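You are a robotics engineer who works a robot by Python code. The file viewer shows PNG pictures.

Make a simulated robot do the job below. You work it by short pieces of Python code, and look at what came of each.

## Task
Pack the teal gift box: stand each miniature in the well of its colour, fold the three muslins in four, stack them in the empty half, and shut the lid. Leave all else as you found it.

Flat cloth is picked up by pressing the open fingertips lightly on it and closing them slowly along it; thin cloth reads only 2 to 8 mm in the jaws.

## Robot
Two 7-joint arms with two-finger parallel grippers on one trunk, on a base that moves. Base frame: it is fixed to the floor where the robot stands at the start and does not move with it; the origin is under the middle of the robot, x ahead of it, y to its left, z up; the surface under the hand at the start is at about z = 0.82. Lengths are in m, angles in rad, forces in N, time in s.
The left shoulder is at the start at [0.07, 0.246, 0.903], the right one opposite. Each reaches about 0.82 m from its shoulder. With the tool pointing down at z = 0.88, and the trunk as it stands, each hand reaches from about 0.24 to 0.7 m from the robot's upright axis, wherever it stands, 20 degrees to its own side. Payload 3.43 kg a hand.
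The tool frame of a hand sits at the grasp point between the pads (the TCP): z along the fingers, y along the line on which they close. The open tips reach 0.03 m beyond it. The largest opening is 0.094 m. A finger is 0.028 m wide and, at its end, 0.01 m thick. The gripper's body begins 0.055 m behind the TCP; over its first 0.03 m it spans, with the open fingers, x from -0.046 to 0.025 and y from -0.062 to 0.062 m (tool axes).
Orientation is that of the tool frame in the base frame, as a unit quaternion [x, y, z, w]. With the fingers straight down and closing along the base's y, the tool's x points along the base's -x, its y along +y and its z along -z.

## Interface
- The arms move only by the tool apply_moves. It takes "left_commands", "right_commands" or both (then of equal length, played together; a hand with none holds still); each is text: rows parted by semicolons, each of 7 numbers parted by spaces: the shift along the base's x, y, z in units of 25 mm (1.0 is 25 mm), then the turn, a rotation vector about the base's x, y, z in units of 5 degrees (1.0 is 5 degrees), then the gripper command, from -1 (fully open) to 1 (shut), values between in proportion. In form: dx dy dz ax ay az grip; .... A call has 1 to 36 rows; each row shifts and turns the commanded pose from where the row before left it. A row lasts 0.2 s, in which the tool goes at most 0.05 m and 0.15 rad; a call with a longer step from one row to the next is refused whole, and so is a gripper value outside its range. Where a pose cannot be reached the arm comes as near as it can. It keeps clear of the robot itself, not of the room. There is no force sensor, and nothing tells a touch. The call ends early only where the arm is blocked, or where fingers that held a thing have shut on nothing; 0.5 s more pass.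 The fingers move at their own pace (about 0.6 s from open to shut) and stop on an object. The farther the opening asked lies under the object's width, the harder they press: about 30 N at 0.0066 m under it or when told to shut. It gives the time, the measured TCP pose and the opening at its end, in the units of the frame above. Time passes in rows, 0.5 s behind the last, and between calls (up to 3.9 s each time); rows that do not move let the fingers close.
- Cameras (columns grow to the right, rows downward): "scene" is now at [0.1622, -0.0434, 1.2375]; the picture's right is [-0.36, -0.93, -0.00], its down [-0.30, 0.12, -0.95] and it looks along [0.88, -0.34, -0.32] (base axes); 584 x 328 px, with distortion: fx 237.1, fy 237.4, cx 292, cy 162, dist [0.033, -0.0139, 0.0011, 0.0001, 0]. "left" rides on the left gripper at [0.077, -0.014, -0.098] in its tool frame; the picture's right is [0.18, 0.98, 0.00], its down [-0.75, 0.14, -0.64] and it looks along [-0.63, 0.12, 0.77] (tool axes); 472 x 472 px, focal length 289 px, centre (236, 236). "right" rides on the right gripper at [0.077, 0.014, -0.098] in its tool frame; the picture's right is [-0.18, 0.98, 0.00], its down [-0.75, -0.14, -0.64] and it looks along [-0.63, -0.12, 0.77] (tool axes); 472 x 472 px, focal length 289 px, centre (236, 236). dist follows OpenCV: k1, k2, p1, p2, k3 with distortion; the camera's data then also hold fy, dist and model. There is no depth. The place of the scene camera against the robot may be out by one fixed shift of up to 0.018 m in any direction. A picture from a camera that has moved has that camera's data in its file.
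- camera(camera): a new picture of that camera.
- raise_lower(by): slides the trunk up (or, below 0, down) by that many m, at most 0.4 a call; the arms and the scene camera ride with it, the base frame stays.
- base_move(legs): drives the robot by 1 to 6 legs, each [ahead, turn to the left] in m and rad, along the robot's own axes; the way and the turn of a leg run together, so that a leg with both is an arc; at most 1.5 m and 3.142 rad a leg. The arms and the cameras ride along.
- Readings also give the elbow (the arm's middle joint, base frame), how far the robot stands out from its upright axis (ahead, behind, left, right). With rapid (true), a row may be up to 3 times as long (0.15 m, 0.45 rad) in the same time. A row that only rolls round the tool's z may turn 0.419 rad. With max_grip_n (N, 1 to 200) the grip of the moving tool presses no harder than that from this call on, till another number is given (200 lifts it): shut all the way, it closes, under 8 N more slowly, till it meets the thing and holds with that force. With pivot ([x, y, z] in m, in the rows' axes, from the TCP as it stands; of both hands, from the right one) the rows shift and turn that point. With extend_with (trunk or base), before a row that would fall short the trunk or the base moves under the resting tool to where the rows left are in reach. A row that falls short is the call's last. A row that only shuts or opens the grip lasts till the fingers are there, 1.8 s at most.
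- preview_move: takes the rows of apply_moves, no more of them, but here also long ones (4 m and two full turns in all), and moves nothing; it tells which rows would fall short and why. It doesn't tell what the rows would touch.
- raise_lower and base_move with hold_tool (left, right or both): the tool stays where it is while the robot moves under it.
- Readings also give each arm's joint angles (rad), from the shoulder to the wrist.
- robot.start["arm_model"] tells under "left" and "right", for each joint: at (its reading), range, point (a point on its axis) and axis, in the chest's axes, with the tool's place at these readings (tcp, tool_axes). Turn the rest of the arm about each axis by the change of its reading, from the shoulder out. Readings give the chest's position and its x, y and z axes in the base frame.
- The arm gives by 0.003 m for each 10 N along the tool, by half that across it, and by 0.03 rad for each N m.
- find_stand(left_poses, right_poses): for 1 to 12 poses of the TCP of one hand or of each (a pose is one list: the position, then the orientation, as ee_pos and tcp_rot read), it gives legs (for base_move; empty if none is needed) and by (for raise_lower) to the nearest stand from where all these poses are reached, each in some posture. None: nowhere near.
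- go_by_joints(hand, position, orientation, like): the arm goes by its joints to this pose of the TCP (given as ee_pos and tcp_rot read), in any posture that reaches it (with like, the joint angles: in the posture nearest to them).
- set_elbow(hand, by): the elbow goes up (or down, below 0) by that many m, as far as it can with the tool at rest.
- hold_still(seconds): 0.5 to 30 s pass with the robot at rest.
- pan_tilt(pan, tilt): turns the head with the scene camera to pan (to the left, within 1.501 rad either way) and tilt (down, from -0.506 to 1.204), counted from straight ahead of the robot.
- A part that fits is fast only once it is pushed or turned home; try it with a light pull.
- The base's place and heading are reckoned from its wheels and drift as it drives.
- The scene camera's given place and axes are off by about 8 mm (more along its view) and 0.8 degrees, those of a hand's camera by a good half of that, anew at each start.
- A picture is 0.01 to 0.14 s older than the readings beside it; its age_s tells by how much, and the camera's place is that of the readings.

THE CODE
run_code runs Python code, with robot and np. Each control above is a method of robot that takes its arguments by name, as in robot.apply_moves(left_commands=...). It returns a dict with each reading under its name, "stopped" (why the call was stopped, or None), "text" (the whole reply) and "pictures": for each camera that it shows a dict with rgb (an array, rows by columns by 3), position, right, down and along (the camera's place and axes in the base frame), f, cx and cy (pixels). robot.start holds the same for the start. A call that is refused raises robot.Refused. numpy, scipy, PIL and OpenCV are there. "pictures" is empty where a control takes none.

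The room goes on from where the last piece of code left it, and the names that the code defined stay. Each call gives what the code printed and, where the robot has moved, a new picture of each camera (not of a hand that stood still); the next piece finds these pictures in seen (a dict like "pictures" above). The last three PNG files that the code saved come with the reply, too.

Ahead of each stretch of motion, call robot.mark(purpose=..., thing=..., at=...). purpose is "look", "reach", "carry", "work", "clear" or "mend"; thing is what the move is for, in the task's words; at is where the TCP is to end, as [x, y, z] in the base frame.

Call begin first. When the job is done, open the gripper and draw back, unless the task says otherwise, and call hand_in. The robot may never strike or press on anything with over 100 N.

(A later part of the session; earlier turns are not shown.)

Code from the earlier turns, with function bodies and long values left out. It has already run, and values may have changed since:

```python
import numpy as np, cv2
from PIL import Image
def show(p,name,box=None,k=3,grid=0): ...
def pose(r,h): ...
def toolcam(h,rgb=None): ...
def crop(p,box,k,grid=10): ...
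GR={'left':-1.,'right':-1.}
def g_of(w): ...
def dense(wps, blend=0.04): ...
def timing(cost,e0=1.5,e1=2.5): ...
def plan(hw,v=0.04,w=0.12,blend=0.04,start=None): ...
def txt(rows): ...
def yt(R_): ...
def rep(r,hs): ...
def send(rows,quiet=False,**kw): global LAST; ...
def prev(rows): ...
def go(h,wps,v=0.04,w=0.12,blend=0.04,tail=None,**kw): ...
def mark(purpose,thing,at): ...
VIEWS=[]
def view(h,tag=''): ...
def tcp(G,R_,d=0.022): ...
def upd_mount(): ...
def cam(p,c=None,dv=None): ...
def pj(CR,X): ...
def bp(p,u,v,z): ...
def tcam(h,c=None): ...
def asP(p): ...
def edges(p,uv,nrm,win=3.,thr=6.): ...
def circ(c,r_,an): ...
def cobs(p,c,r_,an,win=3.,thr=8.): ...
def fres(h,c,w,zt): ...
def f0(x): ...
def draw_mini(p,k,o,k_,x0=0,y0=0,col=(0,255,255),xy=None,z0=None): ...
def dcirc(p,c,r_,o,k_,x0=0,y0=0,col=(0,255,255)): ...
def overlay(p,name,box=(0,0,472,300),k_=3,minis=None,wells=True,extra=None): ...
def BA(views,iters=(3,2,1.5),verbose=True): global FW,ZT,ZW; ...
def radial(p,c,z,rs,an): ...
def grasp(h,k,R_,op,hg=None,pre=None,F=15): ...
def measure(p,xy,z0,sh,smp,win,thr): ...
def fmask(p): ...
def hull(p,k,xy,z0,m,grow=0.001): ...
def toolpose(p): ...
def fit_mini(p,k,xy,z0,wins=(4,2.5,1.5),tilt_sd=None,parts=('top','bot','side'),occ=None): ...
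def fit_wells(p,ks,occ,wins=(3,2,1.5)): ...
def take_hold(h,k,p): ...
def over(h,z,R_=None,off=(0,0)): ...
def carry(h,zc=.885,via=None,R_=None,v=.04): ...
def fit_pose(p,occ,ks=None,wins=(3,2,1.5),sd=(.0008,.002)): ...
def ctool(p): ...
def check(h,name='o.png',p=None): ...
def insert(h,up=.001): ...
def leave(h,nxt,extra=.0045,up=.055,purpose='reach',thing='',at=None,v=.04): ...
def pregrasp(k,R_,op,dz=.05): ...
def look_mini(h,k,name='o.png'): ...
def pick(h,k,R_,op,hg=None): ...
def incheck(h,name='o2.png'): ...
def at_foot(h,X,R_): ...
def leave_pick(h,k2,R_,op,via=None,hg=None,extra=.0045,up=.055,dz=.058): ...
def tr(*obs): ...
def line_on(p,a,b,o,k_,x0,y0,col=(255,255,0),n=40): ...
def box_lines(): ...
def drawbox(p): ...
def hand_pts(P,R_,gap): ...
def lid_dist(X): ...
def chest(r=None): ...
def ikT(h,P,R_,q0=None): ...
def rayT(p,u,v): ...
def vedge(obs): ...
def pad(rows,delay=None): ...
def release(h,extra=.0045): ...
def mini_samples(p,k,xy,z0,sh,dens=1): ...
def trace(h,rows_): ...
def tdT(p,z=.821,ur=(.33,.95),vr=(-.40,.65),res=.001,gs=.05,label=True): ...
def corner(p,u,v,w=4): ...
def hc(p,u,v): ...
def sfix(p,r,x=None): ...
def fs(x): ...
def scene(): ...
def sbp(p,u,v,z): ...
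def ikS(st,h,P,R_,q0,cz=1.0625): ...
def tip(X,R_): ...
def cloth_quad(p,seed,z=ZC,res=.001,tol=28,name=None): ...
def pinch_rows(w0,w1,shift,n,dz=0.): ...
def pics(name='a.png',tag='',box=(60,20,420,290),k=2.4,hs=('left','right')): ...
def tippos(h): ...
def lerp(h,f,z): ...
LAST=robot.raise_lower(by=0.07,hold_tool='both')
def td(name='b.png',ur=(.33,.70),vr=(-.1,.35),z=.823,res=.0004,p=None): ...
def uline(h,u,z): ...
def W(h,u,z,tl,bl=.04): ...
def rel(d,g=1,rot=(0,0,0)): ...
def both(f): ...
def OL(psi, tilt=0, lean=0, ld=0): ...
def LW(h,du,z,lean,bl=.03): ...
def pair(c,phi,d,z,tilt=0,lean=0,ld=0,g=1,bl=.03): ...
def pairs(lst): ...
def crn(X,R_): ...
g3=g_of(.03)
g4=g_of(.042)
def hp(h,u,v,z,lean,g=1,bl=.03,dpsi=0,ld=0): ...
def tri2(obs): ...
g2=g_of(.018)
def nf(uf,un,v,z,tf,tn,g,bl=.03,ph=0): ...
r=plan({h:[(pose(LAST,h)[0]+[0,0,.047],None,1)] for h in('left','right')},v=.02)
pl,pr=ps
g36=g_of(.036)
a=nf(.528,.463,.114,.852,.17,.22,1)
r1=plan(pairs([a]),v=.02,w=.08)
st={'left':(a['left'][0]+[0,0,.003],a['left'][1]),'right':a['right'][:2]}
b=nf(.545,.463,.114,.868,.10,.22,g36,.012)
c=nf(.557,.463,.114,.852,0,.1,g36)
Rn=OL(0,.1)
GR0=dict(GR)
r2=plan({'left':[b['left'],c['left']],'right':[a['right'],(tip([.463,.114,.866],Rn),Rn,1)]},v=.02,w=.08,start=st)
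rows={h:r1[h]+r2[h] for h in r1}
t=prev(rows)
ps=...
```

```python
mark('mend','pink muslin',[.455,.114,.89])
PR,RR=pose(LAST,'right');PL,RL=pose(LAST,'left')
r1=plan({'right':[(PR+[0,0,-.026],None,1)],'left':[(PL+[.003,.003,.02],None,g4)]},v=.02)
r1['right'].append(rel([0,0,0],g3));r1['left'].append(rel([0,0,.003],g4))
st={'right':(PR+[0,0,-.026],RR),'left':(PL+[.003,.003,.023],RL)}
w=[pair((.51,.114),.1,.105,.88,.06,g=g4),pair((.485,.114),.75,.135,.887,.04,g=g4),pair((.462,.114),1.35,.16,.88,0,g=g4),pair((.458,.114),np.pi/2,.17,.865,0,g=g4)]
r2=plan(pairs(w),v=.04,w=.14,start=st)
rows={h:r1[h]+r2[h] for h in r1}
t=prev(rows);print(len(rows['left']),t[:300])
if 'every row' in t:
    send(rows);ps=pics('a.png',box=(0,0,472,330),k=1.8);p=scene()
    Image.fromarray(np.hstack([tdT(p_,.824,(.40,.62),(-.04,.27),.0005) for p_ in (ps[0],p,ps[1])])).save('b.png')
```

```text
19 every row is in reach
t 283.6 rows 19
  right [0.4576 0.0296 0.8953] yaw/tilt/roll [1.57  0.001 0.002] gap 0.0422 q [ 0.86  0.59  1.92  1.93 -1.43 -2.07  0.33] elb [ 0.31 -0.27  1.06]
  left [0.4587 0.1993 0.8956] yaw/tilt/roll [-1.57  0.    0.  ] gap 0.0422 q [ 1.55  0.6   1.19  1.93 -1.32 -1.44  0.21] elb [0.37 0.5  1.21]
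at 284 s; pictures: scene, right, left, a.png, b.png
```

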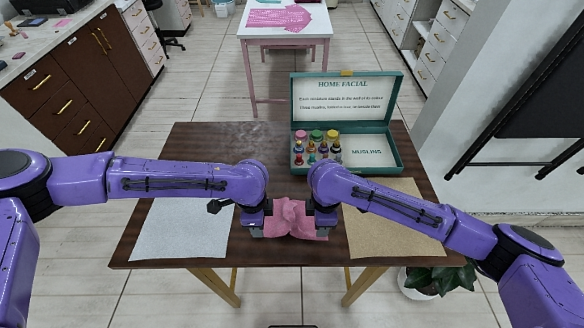

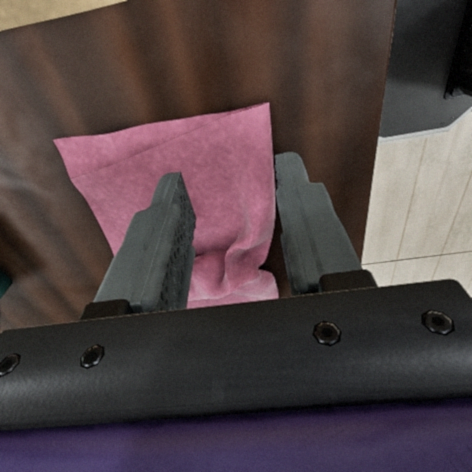

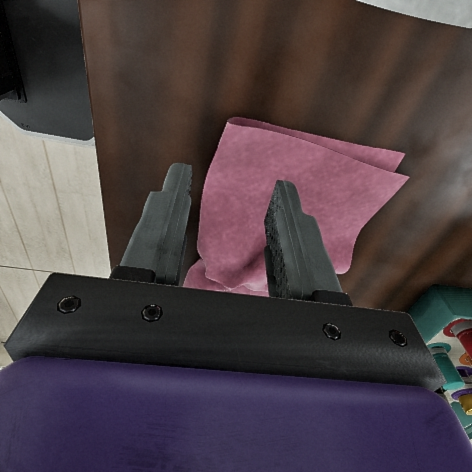

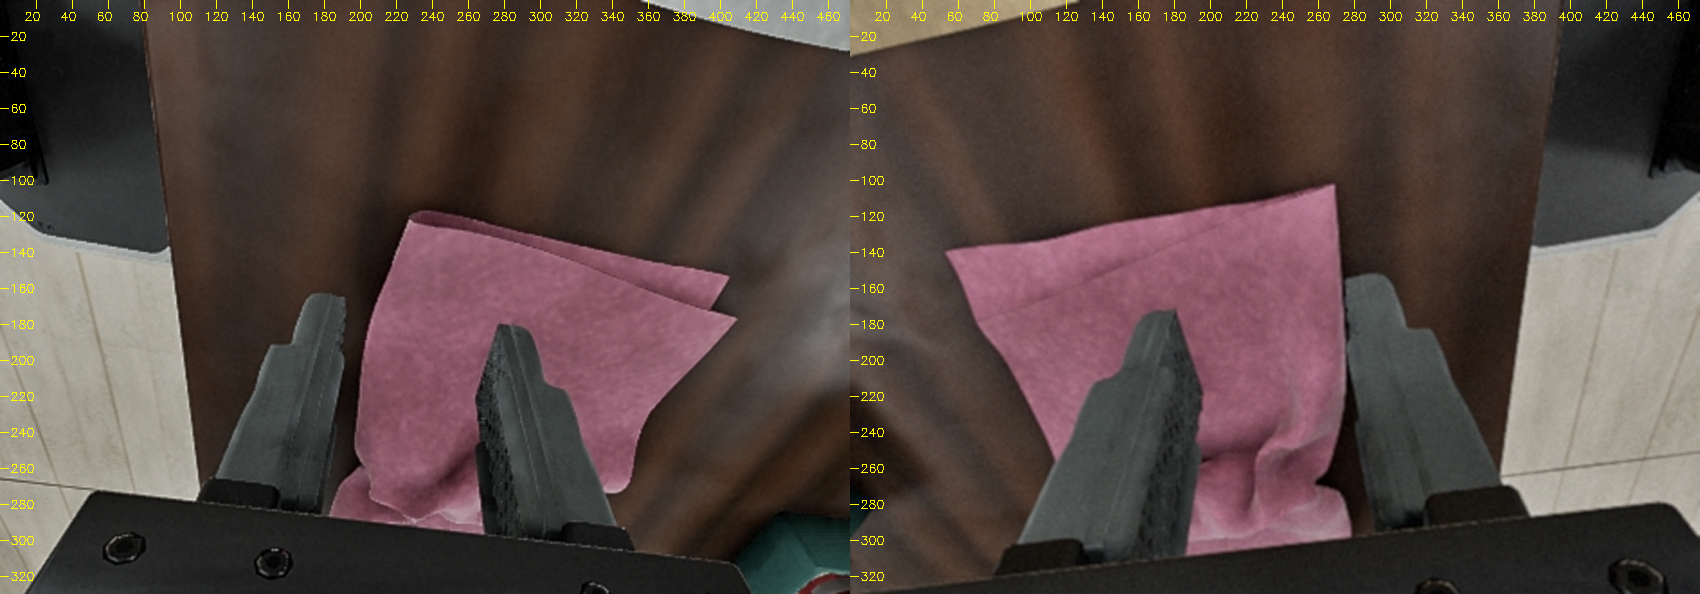

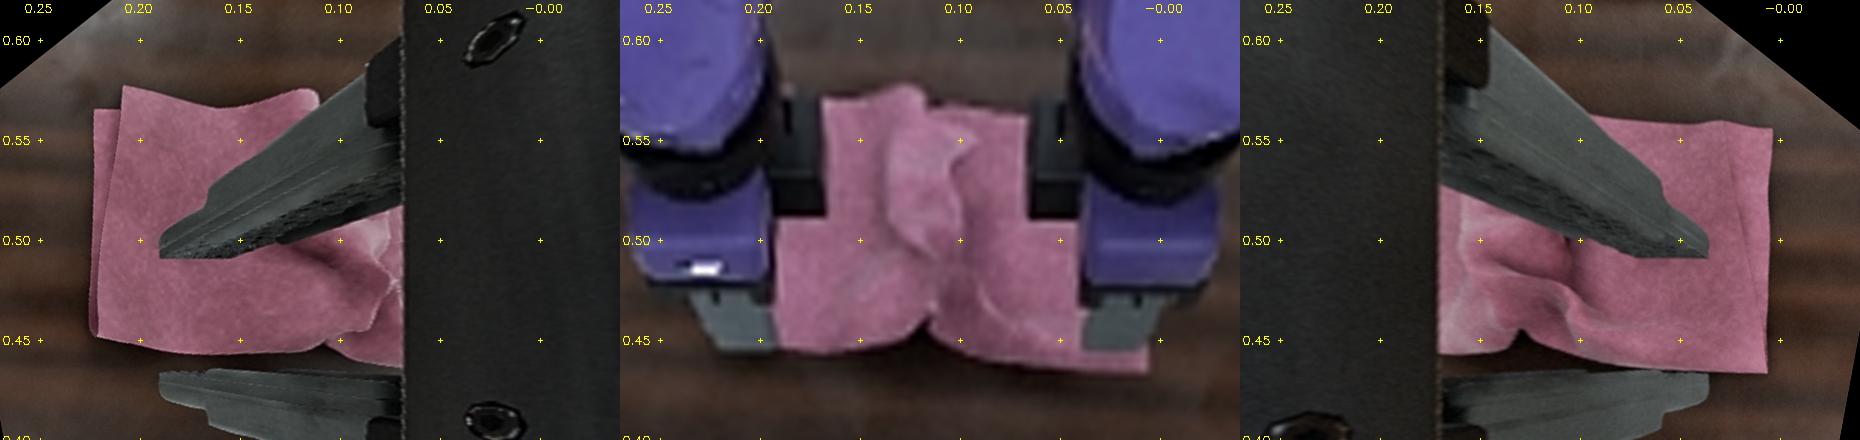

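```python
mark('mend','pink muslin',[.575,.114,1.0])
RL=OL(-np.pi/2);RR=OL(np.pi/2)
wl,wr=.042,.040
r=plan({'left':[(tip([.465,.203,.836],RL),RL,g_of(wl),.006),(tip([.465,.203,.8198],RL),RL,g_of(wl))],
        'right':[(tip([.447,.026,.836],RR),RR,g_of(wr),.006),(tip([.447,.026,.8195],RR),RR,g_of(wr))]},v=.018)
n=7
for i in range(1,n+1):
    r['left'].append(rel([-.014/n,.003/n,0],g_of(wl-(wl-.012)*i/n)))
    r['right'].append(rel([-.012/n,-.003/n,0],g_of(wr-(wr-.012)*i/n)))
for h in r: r[h]+=[rel([-.002,0,0],1)]
t=prev(r);print(t[:60]);assert 'every row' in t
send(r);ps=pics('a.png',box=(0,0,472,330),k=1.8)
if min(LAST['left_finger_gap'],LAST['right_finger_gap'])>.0015:
    r=plan({'left':[hp('left',.475,.218,.895,.1),hp('left',.54,.223,.96,.2),hp('left',.595,.223,.972,.3)],
        'right':[hp('right',.465,.012,.895,.1),hp('right',.535,.005,.96,.2),hp('right',.595,.005,.972,.3)]},v=.028)
    t=prev(r);print(t[:60]);assert 'every row' in t
    send(r);ps=pics('b.png',box=(0,0,472,330),k=1.8);p=scene();show(p,'c.png',(200,120,390,260),6,10)
```

```text
every row is in reach
t 286.7 rows 13
  left [0.4497 0.206  0.8525] yaw/tilt/roll [-1.574 -0.002  0.007] gap 0.0026 q [ 1.47  0.6   1.15  1.9  -1.45 -1.36  0.2 ] elb [0.36 0.5  1.18]
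  right [0.4342 0.0232 0.8515] yaw/tilt/roll [ 1.572 -0.002 -0.006] gap 0.0032 q [ 0.76  0.62  1.88  1.95 -1.6  -1.96  0.27] elb [ 0.29 -0.28  1.05]
every row is in reach
t 289.6 rows 11
  left [0.5858 0.223  0.9974] yaw/tilt/roll [-1.57   0.006  0.292] gap 0.0026 q [ 1.7   0.63  1.3   1.77 -1.35 -1.47  0.05] elb [0.36 0.51 1.25]
  right [0.585  0.0048 0.9987] yaw/tilt/roll [ 1.572  0.002 -0.296] gap 0.0029 q [ 1.03  0.55  2.09  1.77 -1.54 -2.08  0.13] elb [ 0.34 -0.26  1.1 ]
at 290 s; pictures: scene, right, left, a.png, b.png, c.png
```

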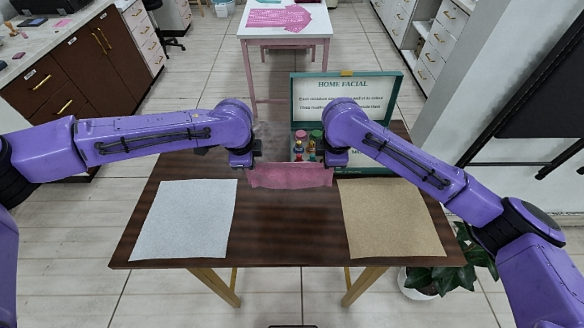

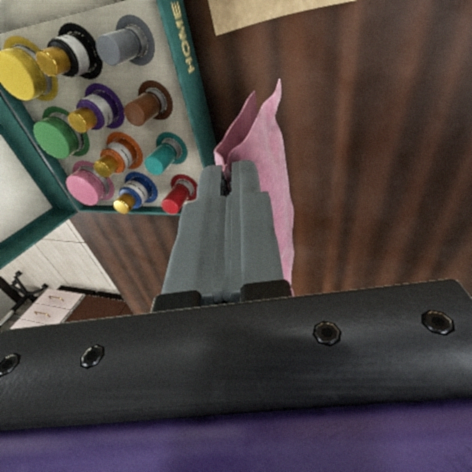

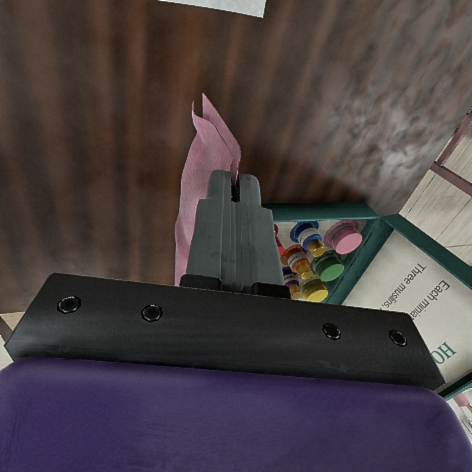

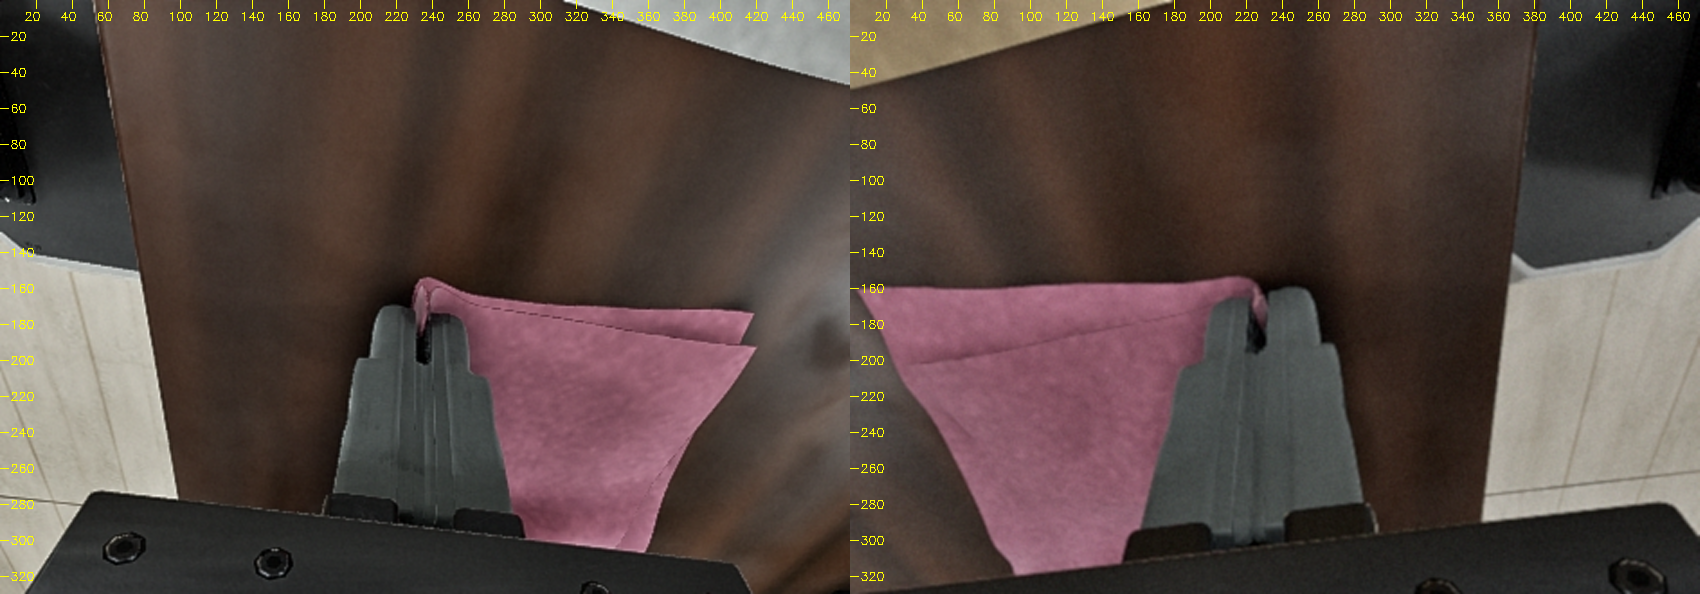

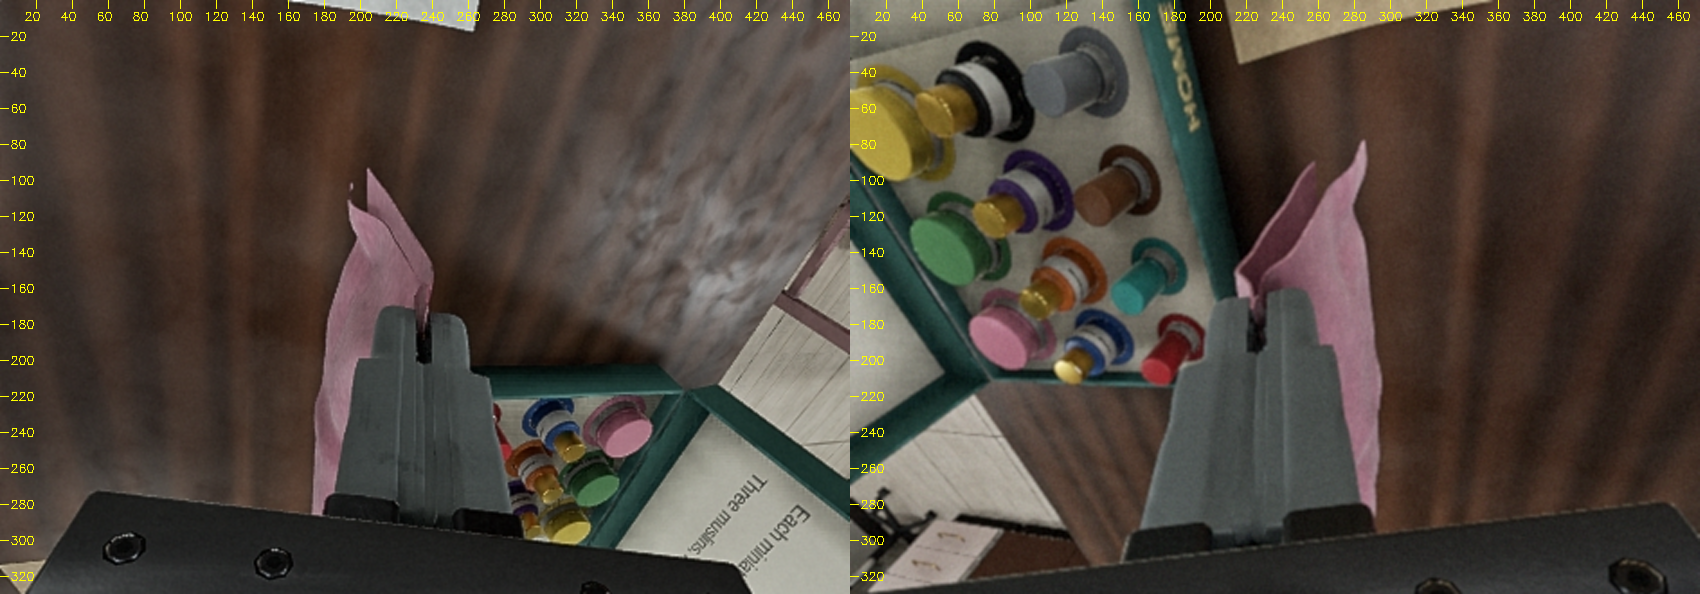

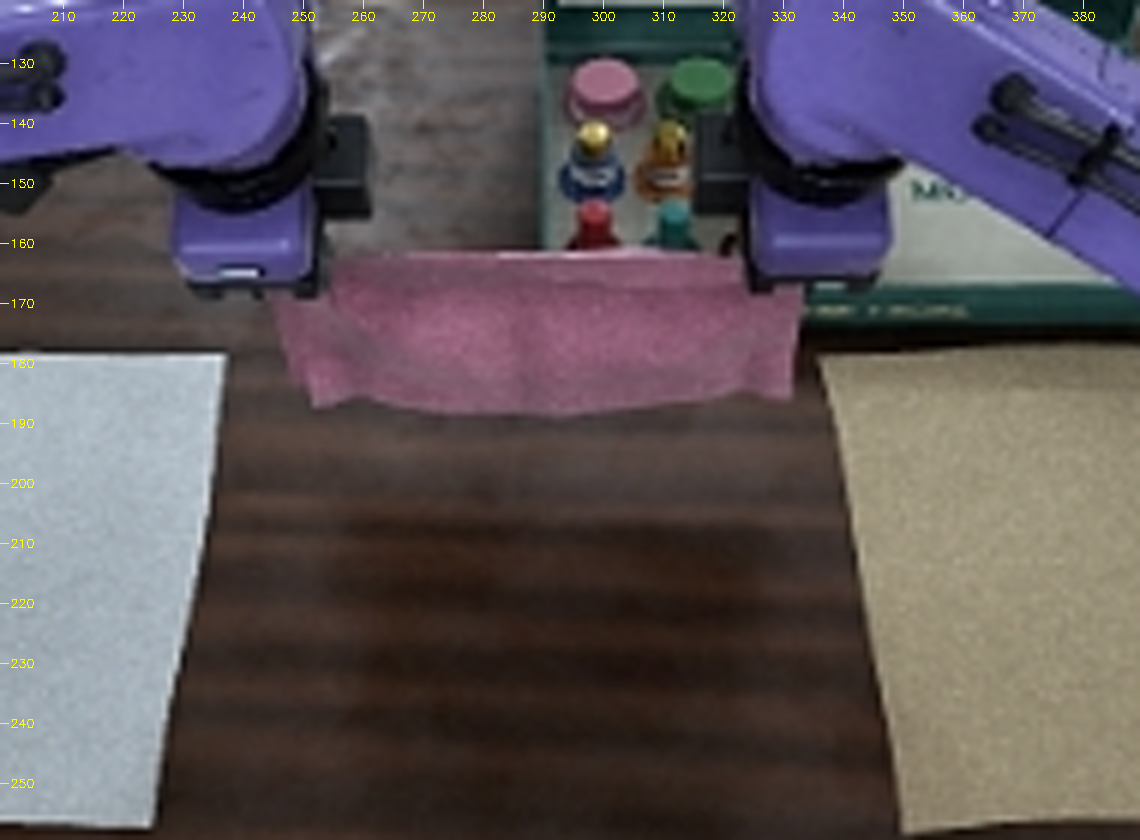

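```python
pl,pr=ps
pl0,pr0=VIEWS[-4],VIEWS[-3]
Image.fromarray(np.vstack([np.hstack([crop(pl0,(195,135,285,205),9,10),crop(pr0,(180,135,270,205),9,10)]),np.hstack([crop(pl,(180,85,270,200),9,10),crop(pr,(200,75,290,190),9,10)])])).save('a.png')
show(p,'c.png',(238,152,342,196),12,10)
print(tippos('left'),tippos('right'))
print('pinch L',bp(pl0,420,192,.825),bp(pl0,418,173,.823),'R',bp(pr0,4,160,.823),bp(pr0,32,202,.825))
print('L near',tri2([(pl,(195,102)),(p,(251.3,187))]))
print('L far',tri2([(pl,(204,93)),(p,(249,183.5))]))
print('R near',tri2([(pr,(286,78)),(p,(331,186))]))
for z in(.86,.87,.88,.89): print('R far',bp(pr,258,90,z))
```

```text
[0.5944 0.2229 0.9687] [0.5937 0.0049 0.97  ]
pinch L [0.5461 0.2257 0.825 ] [0.5403 0.2347 0.823 ] R [ 0.5294 -0.0094  0.823 ] [0.5292 0.0116 0.825 ]
L near (array([0.5939, 0.2341, 0.8586]), [0.0012, 0.0012])
L far (array([0.5997, 0.2421, 0.8669]), [0.0008, 0.0008])
R near (array([ 0.5835, -0.0153,  0.8714]), [0.0014, 0.0014])
R far [ 0.6053 -0.0083  0.86  ]
R far [ 0.6025 -0.0108  0.87  ]
R far [ 0.5998 -0.0134  0.88  ]
R far [ 0.597 -0.016  0.89 ]
at 290 s; pictures: a.png, c.png
```

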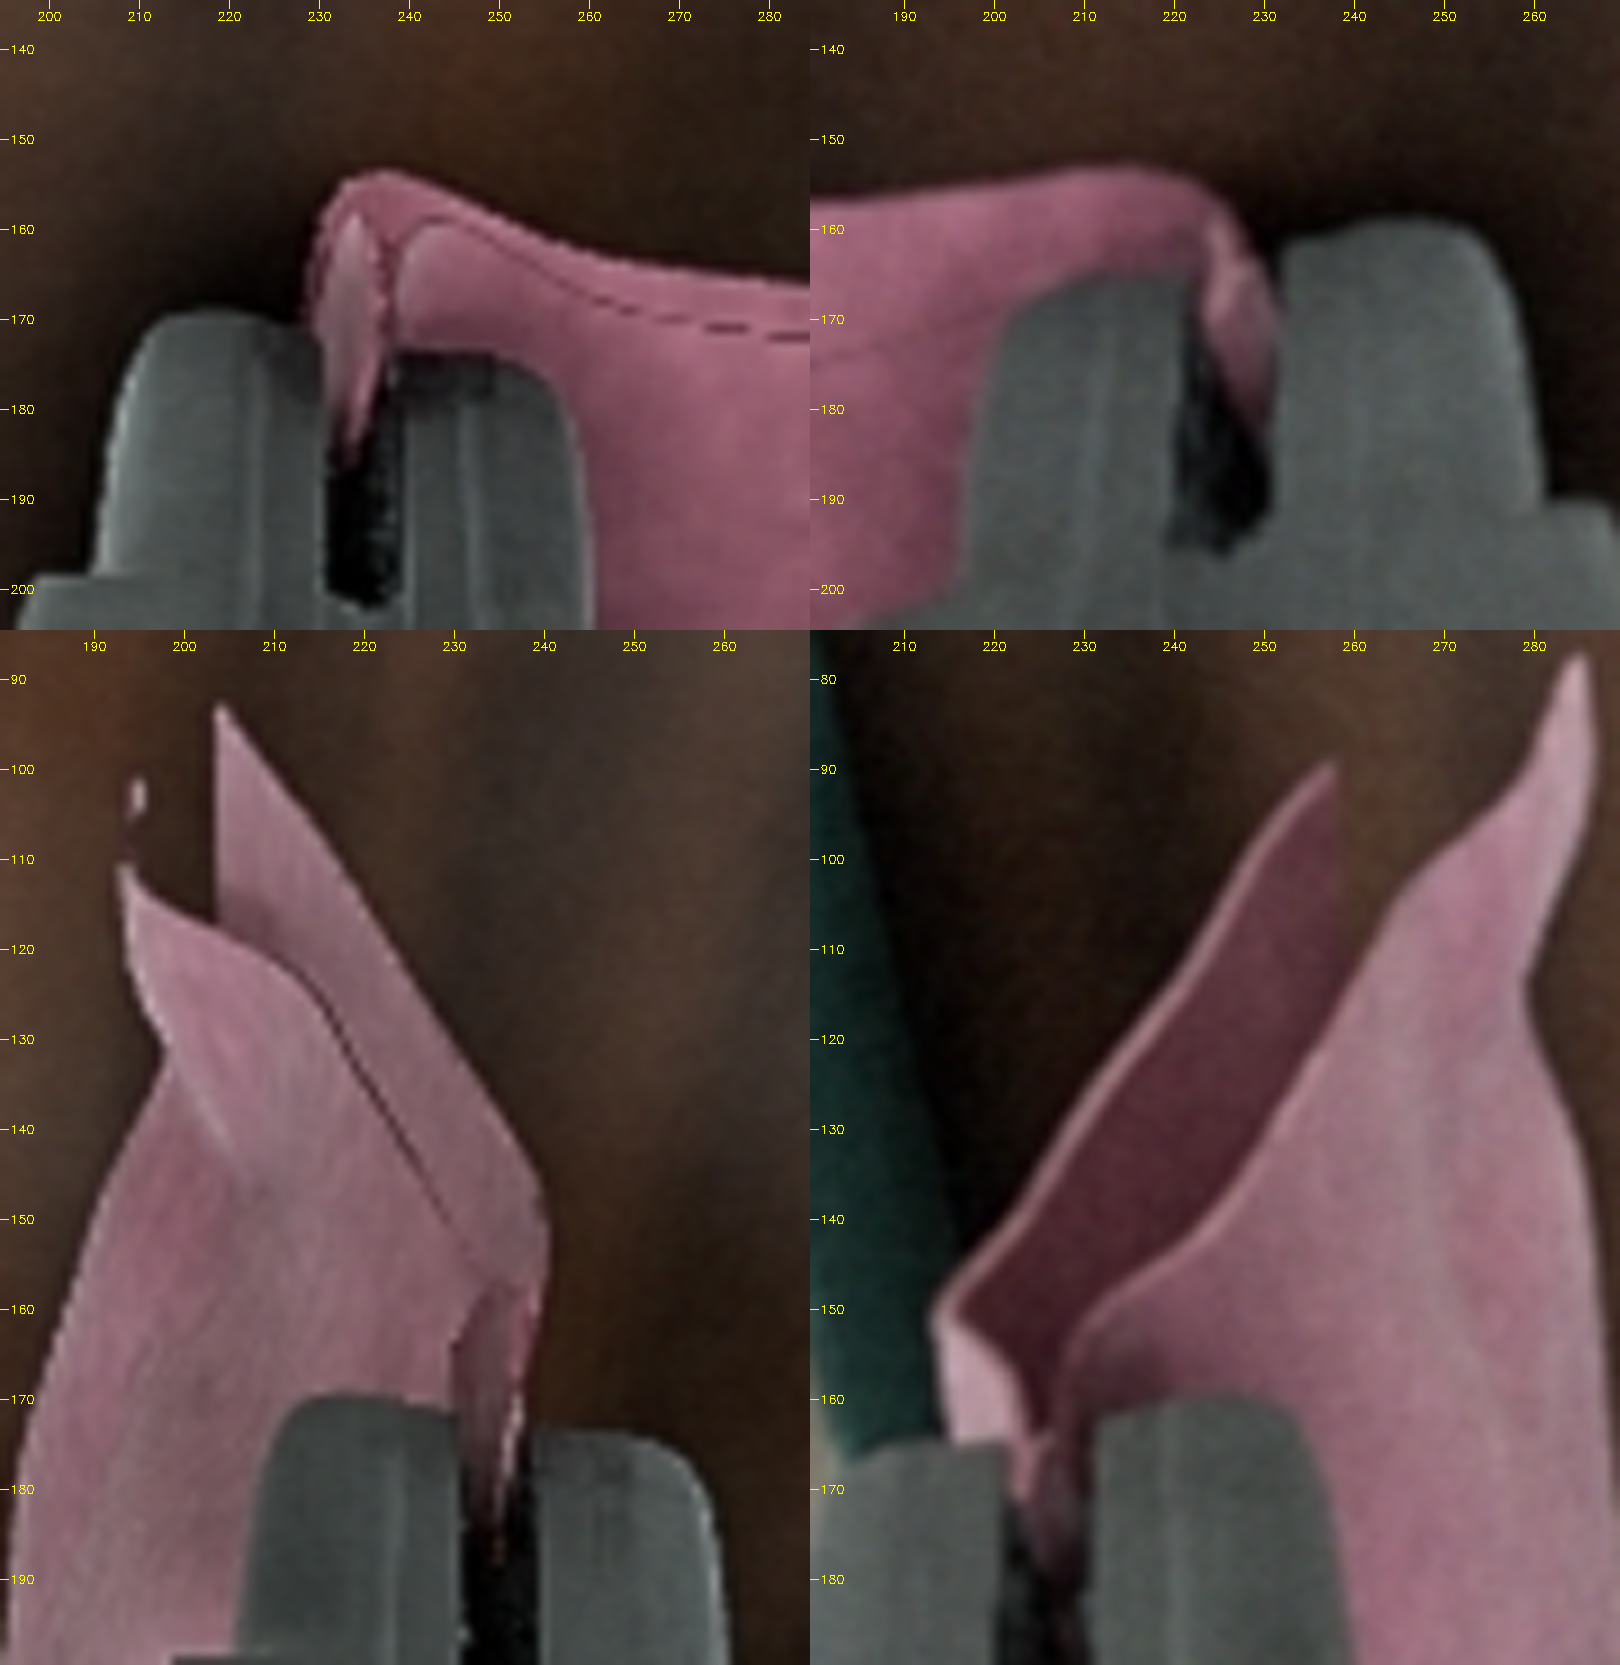

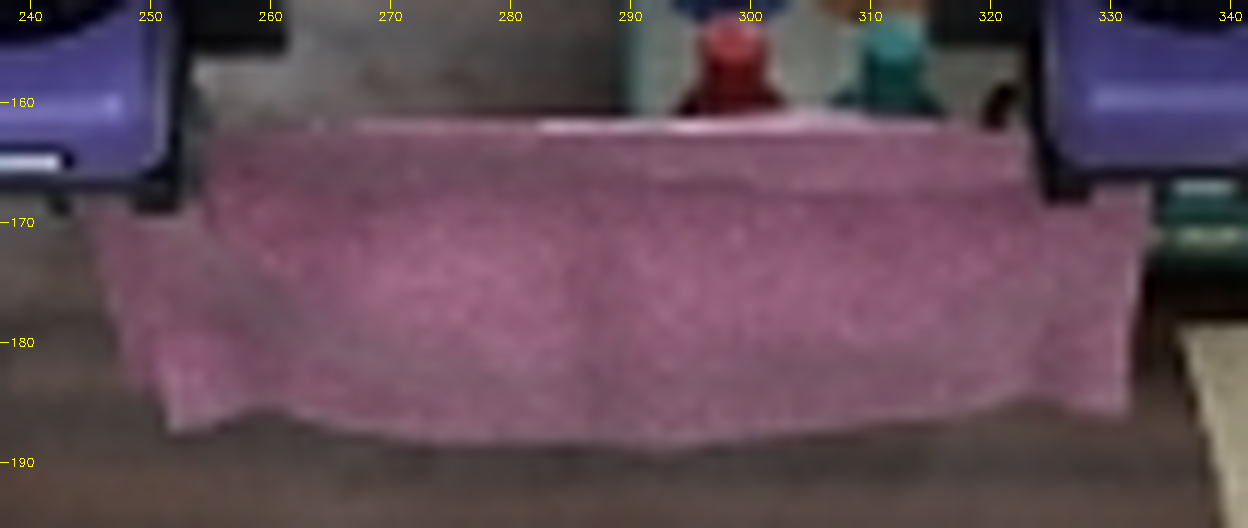

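```python
mark('mend','pink muslin',[.60,.114,.89])
def lay2(path,g=1,vl=.223,vr=.005): return {'left':[hp('left',u,vl,z,l,g,b) for u,z,l,b in path],'right':[hp('right',u,vr,z,l,g,b) for u,z,l,b in path]}
r0=plan(lay2([(.50,.975,0,.03),(.437,.962,-.2,.03)]),v=.035)
W=lay2([(.437,.962,-.2,0),(.447,.936,-.22,.015),(.49,.914,-.32,.03),(.53,.872,-.43,.03),(.557,.830,-.5,0)])
r1=plan({h:W[h][1:] for h in W},v=.018,start={h:W[h][0][:2] for h in W})
for h in r1: r1[h].append(rel([.001,0,.0045],g2))
GR0=dict(GR);GR['left']=GR['right']=g2
r2=plan(lay2([(.585,.843,-.5,.02),(.603,.868,-.45,0)],g2),v=.018,start={h:(W[h][-1][0]+[.001,0,.0045],W[h][-1][1]) for h in W});GR.update(GR0)
rows={h:r0[h]+r1[h]+r2[h] for h in r1}
t=prev(rows);print(len(rows['left']),t[:200])
for h in rows:
    X=np.vstack([hand_pts(P,R_,g) for P,R_,g in trace(h,rows[h])]);m=(X[:,0]>.66)&(X[:,1]<.125)
    print(h,X[:,2].min(),X[m,2].min() if m.any() else None)
```

```text
27 every row is in reach
left 0.8252057446139579 None
right 0.825205744613958 0.8850362567149301
at 290 s; pictures: scene
```

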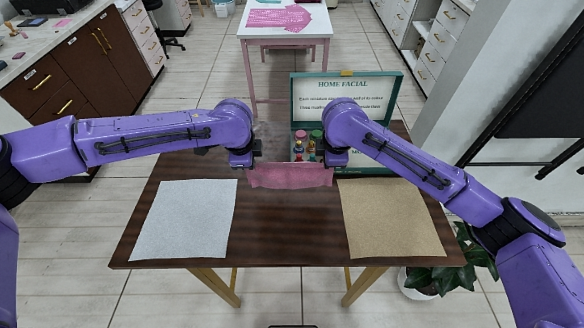

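```python
GR0=dict(GR);GR['left']=GR['right']=g2
r2=plan(lay2([(.583,.847,-.47,.02),(.60,.878,-.38,0)],g2),v=.018,start={h:(W[h][-1][0]+[.001,0,.0045],W[h][-1][1]) for h in W});GR.update(GR0)
rows={h:r0[h]+r1[h]+r2[h] for h in r1}
X=np.vstack([hand_pts(P,R_,g) for P,R_,g in trace('right',rows['right'])]);print(X[X[:,0]>.675,2].min())
t=prev(rows);assert 'every row' in t
send(rows)
ps=pics('a.png',box=(0,0,472,330),k=1.8);p=scene()
Image.fromarray(np.hstack([tdT(p_,.824,(.40,.62),(-.04,.27),.0005) for p_ in (ps[0],p,ps[1])])).save('b.png')
```

```text
0.9035872061718926
t 296.3 rows 27
  left [0.6108 0.223  0.9059] yaw/tilt/roll [-1.571 -0.001 -0.378] gap 0.0182 q [ 1.44  0.17  1.29  0.77 -0.6  -1.94 -0.37] elb [0.4  0.38 1.18]
  right [0.6109 0.0046 0.9057] yaw/tilt/roll [1.568 0.    0.381] gap 0.0179 q [ 1.17  0.13  1.99  0.74 -1.05 -2.31 -0.16] elb [ 0.38 -0.14  1.12]
at 296 s; pictures: scene, right, left, a.png, b.png
```

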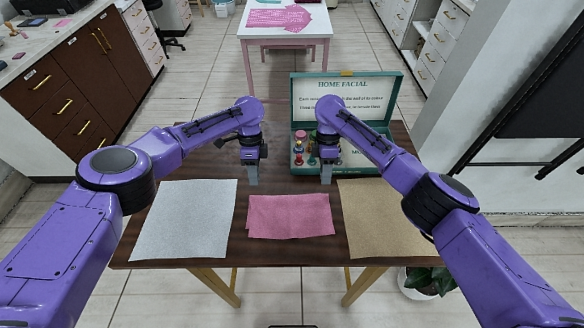

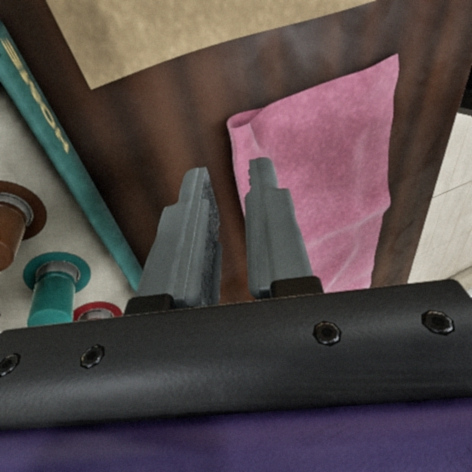

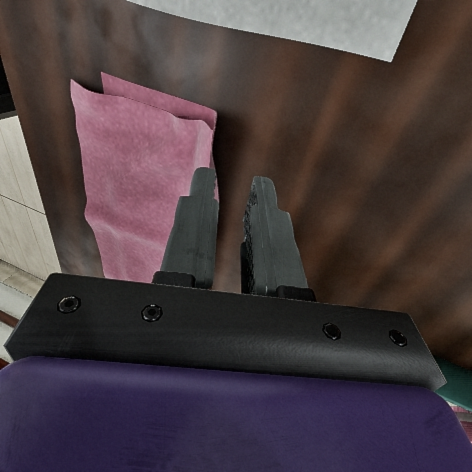

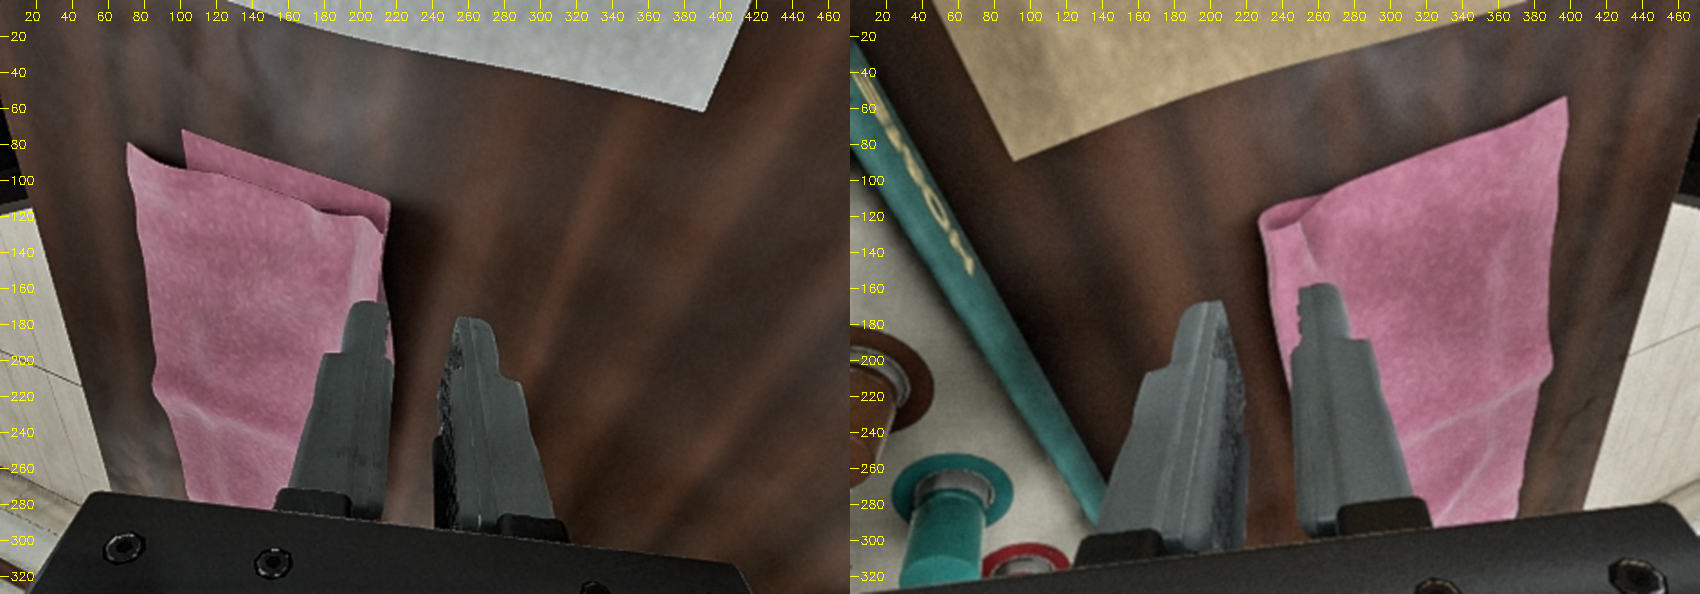

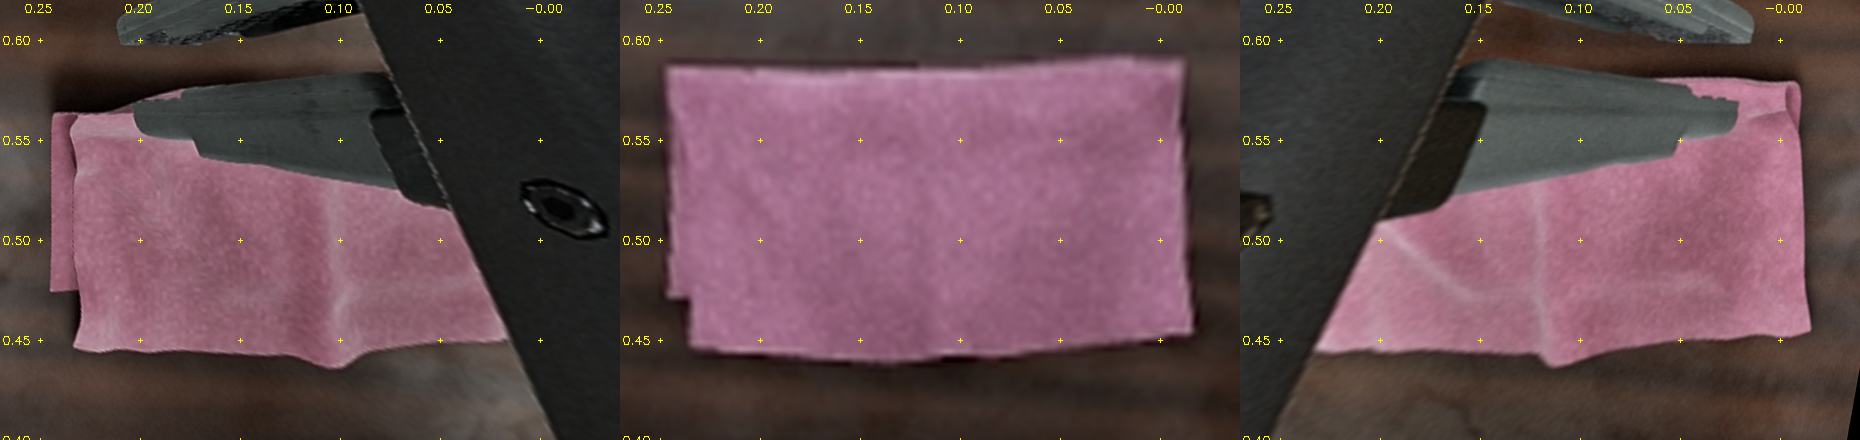

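```python
pl,pr=ps
Image.fromarray(np.hstack([crop(pl,(160,90,240,170),9,10),crop(pr,(215,90,295,170),9,10)])).save('a.png')
show(p,'c.png',(238,186,344,246),12,5)
```

```text
at 296 s; pictures: a.png, c.png
```

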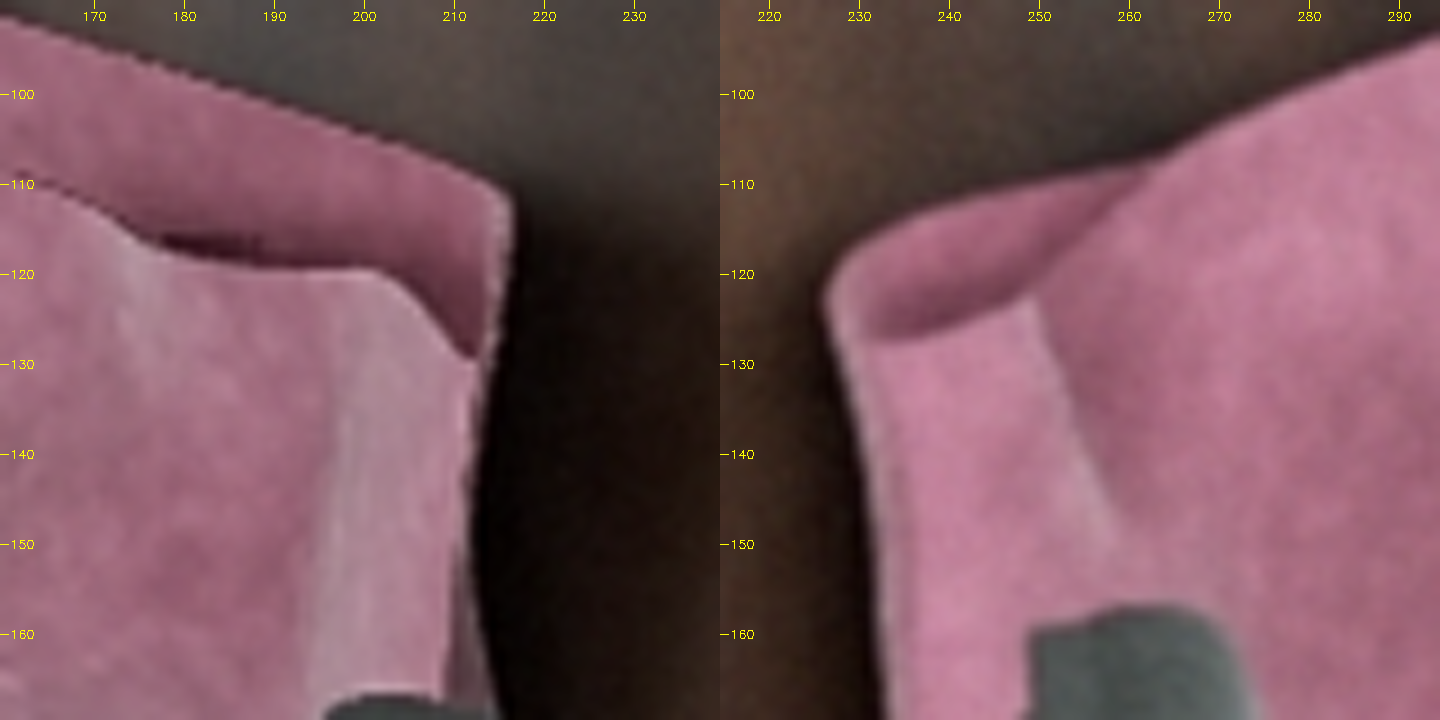

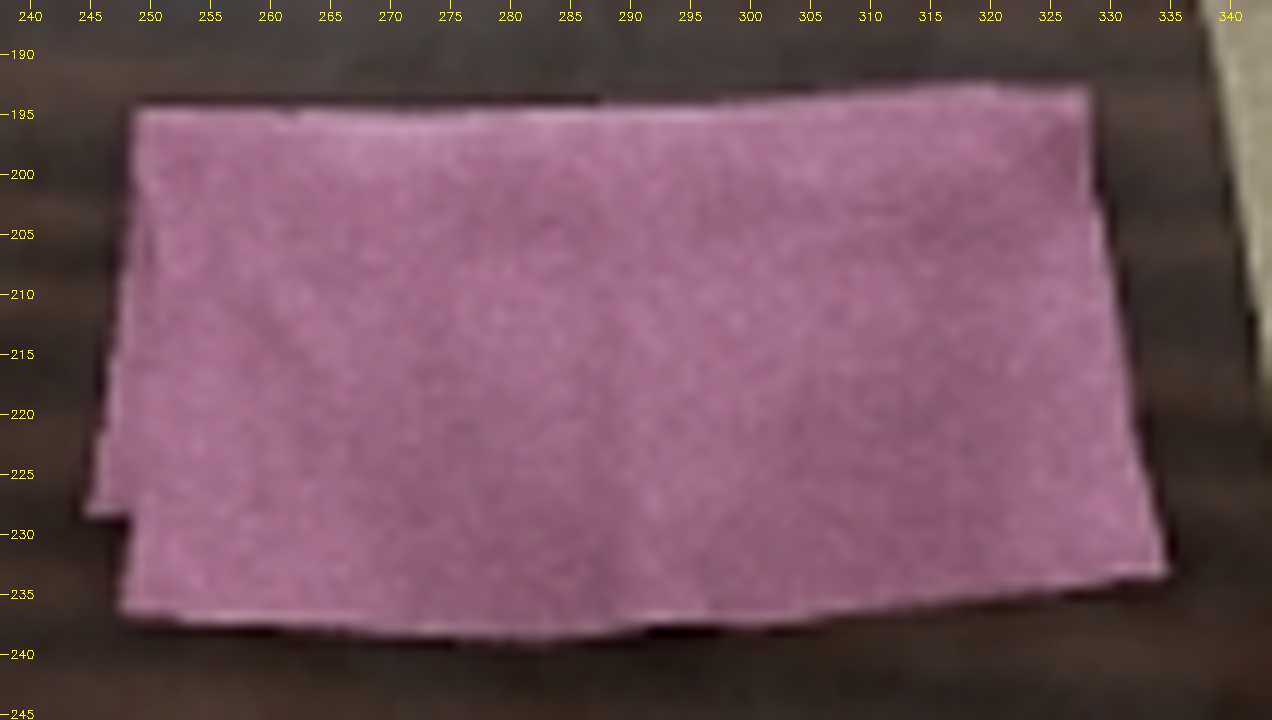

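```python
print('L apex',tri2([(pl,(212,129)),(p,(248.3,194.2))]),'base',bp(pl,215,111,.825),'upper foot',bp(pl,201,119,.83))
print('R apex',tri2([(pr,(230,127)),(p,(327.7,192.6))]),'base',bp(pr,227,120,.828),'upper knee',bp(pr,249,122,.835))
print('L top corner',tri2([(pl,(71,79)),(p,(247,236))]),'L bottom',bp(pl,101,72,.823),'R top',tri2([(pr,(398,53)),(p,(334.3,233))]))
```

```text
L apex (array([0.5725, 0.2425, 0.85  ]), [0.0007, 0.0007]) base [0.5631 0.2439 0.825 ] upper foot [0.5563 0.2379 0.83  ]
R apex (array([ 0.5822, -0.0082,  0.8375]), [0.0005, 0.0005]) base [ 0.58   -0.0097  0.828 ] upper knee [ 0.5694 -0.0071  0.835 ]
L top corner (array([0.4484, 0.2353, 0.8257]), [0.0014, 0.0014]) L bottom [0.474  0.2445 0.823 ] R top (array([ 0.4546, -0.015 ,  0.8242]), [0.0002, 0.0002])
at 296 s; pictures: none, as the robot has not moved
```

```python
mark('mend','pink muslin',[.59,.114,.995])
wl,wr=.034,.034
r=plan({'left':[(tip([.568,.222,.865],RL),RL,g_of(wl),.015),(tip([.565,.222,.828],RL),RL,g_of(wl))],
        'right':[(tip([.585,.008,.855],RR),RR,g_of(wr),.015),(tip([.582,.008,.8200],RR),RR,g_of(wr))]},v=.02,w=.1)
n=5
for i in range(1,n+1):
    r['left'].append(rel([-.003/n,0,0],g_of(wl-(wl-.012)*i/n)))
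    r['right'].append(rel([-.011/n,0,0],g_of(wr-(wr-.012)*i/n)))
r['left'].append(rel([0,0,0],1));r['right'].append(rel([-.003,0,0],1))
t=prev(r);print(t[:60]);assert 'every row' in t
send(r);ps=pics('a.png',box=(0,0,472,330),k=1.8)
if min(LAST['left_finger_gap'],LAST['right_finger_gap'])>.0015:
    r=plan(lay2([(.575,.90,.12,.03),(.60,.972,.3,0)],vl=.224,vr=.005),v=.028)
    t=prev(r);print(t[:60]);assert 'every row' in t
    send(r);ps=pics('b.png',box=(0,0,472,330),k=1.8);p=scene();show(p,'c.png',(238,150,342,196),12,5)
```

```text
every row is in reach
t 299.6 rows 14
  left [0.5619 0.2223 0.8584] yaw/tilt/roll [-1.57  -0.006 -0.001] gap 0.0022 q [ 1.5   0.47  1.17  1.48 -1.22 -1.35 -0.16] elb [0.38 0.47 1.19]
  right [0.5683 0.0083 0.8516] yaw/tilt/roll [ 1.57  -0.002 -0.003] gap 0.0022 q [ 0.92  0.44  1.95  1.43 -1.56 -1.88 -0.09] elb [ 0.34 -0.23  1.06]
every row is in reach
t 301.8 rows 8
  left [0.5912 0.2235 1.0001] yaw/tilt/roll [-1.568  0.008  0.301] gap 0.0022 q [ 1.76  0.61  1.24  1.76 -1.34 -1.42  0.03] elb [0.36 0.5  1.26]
  right [0.5916 0.005  0.9996] yaw/tilt/roll [ 1.572  0.001 -0.3  ] gap 0.0022 q [ 1.09  0.56  2.03  1.74 -1.53 -2.03  0.11] elb [ 0.35 -0.26  1.11]
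at 303 s; pictures: scene, right, left, a.png, b.png, c.png
```

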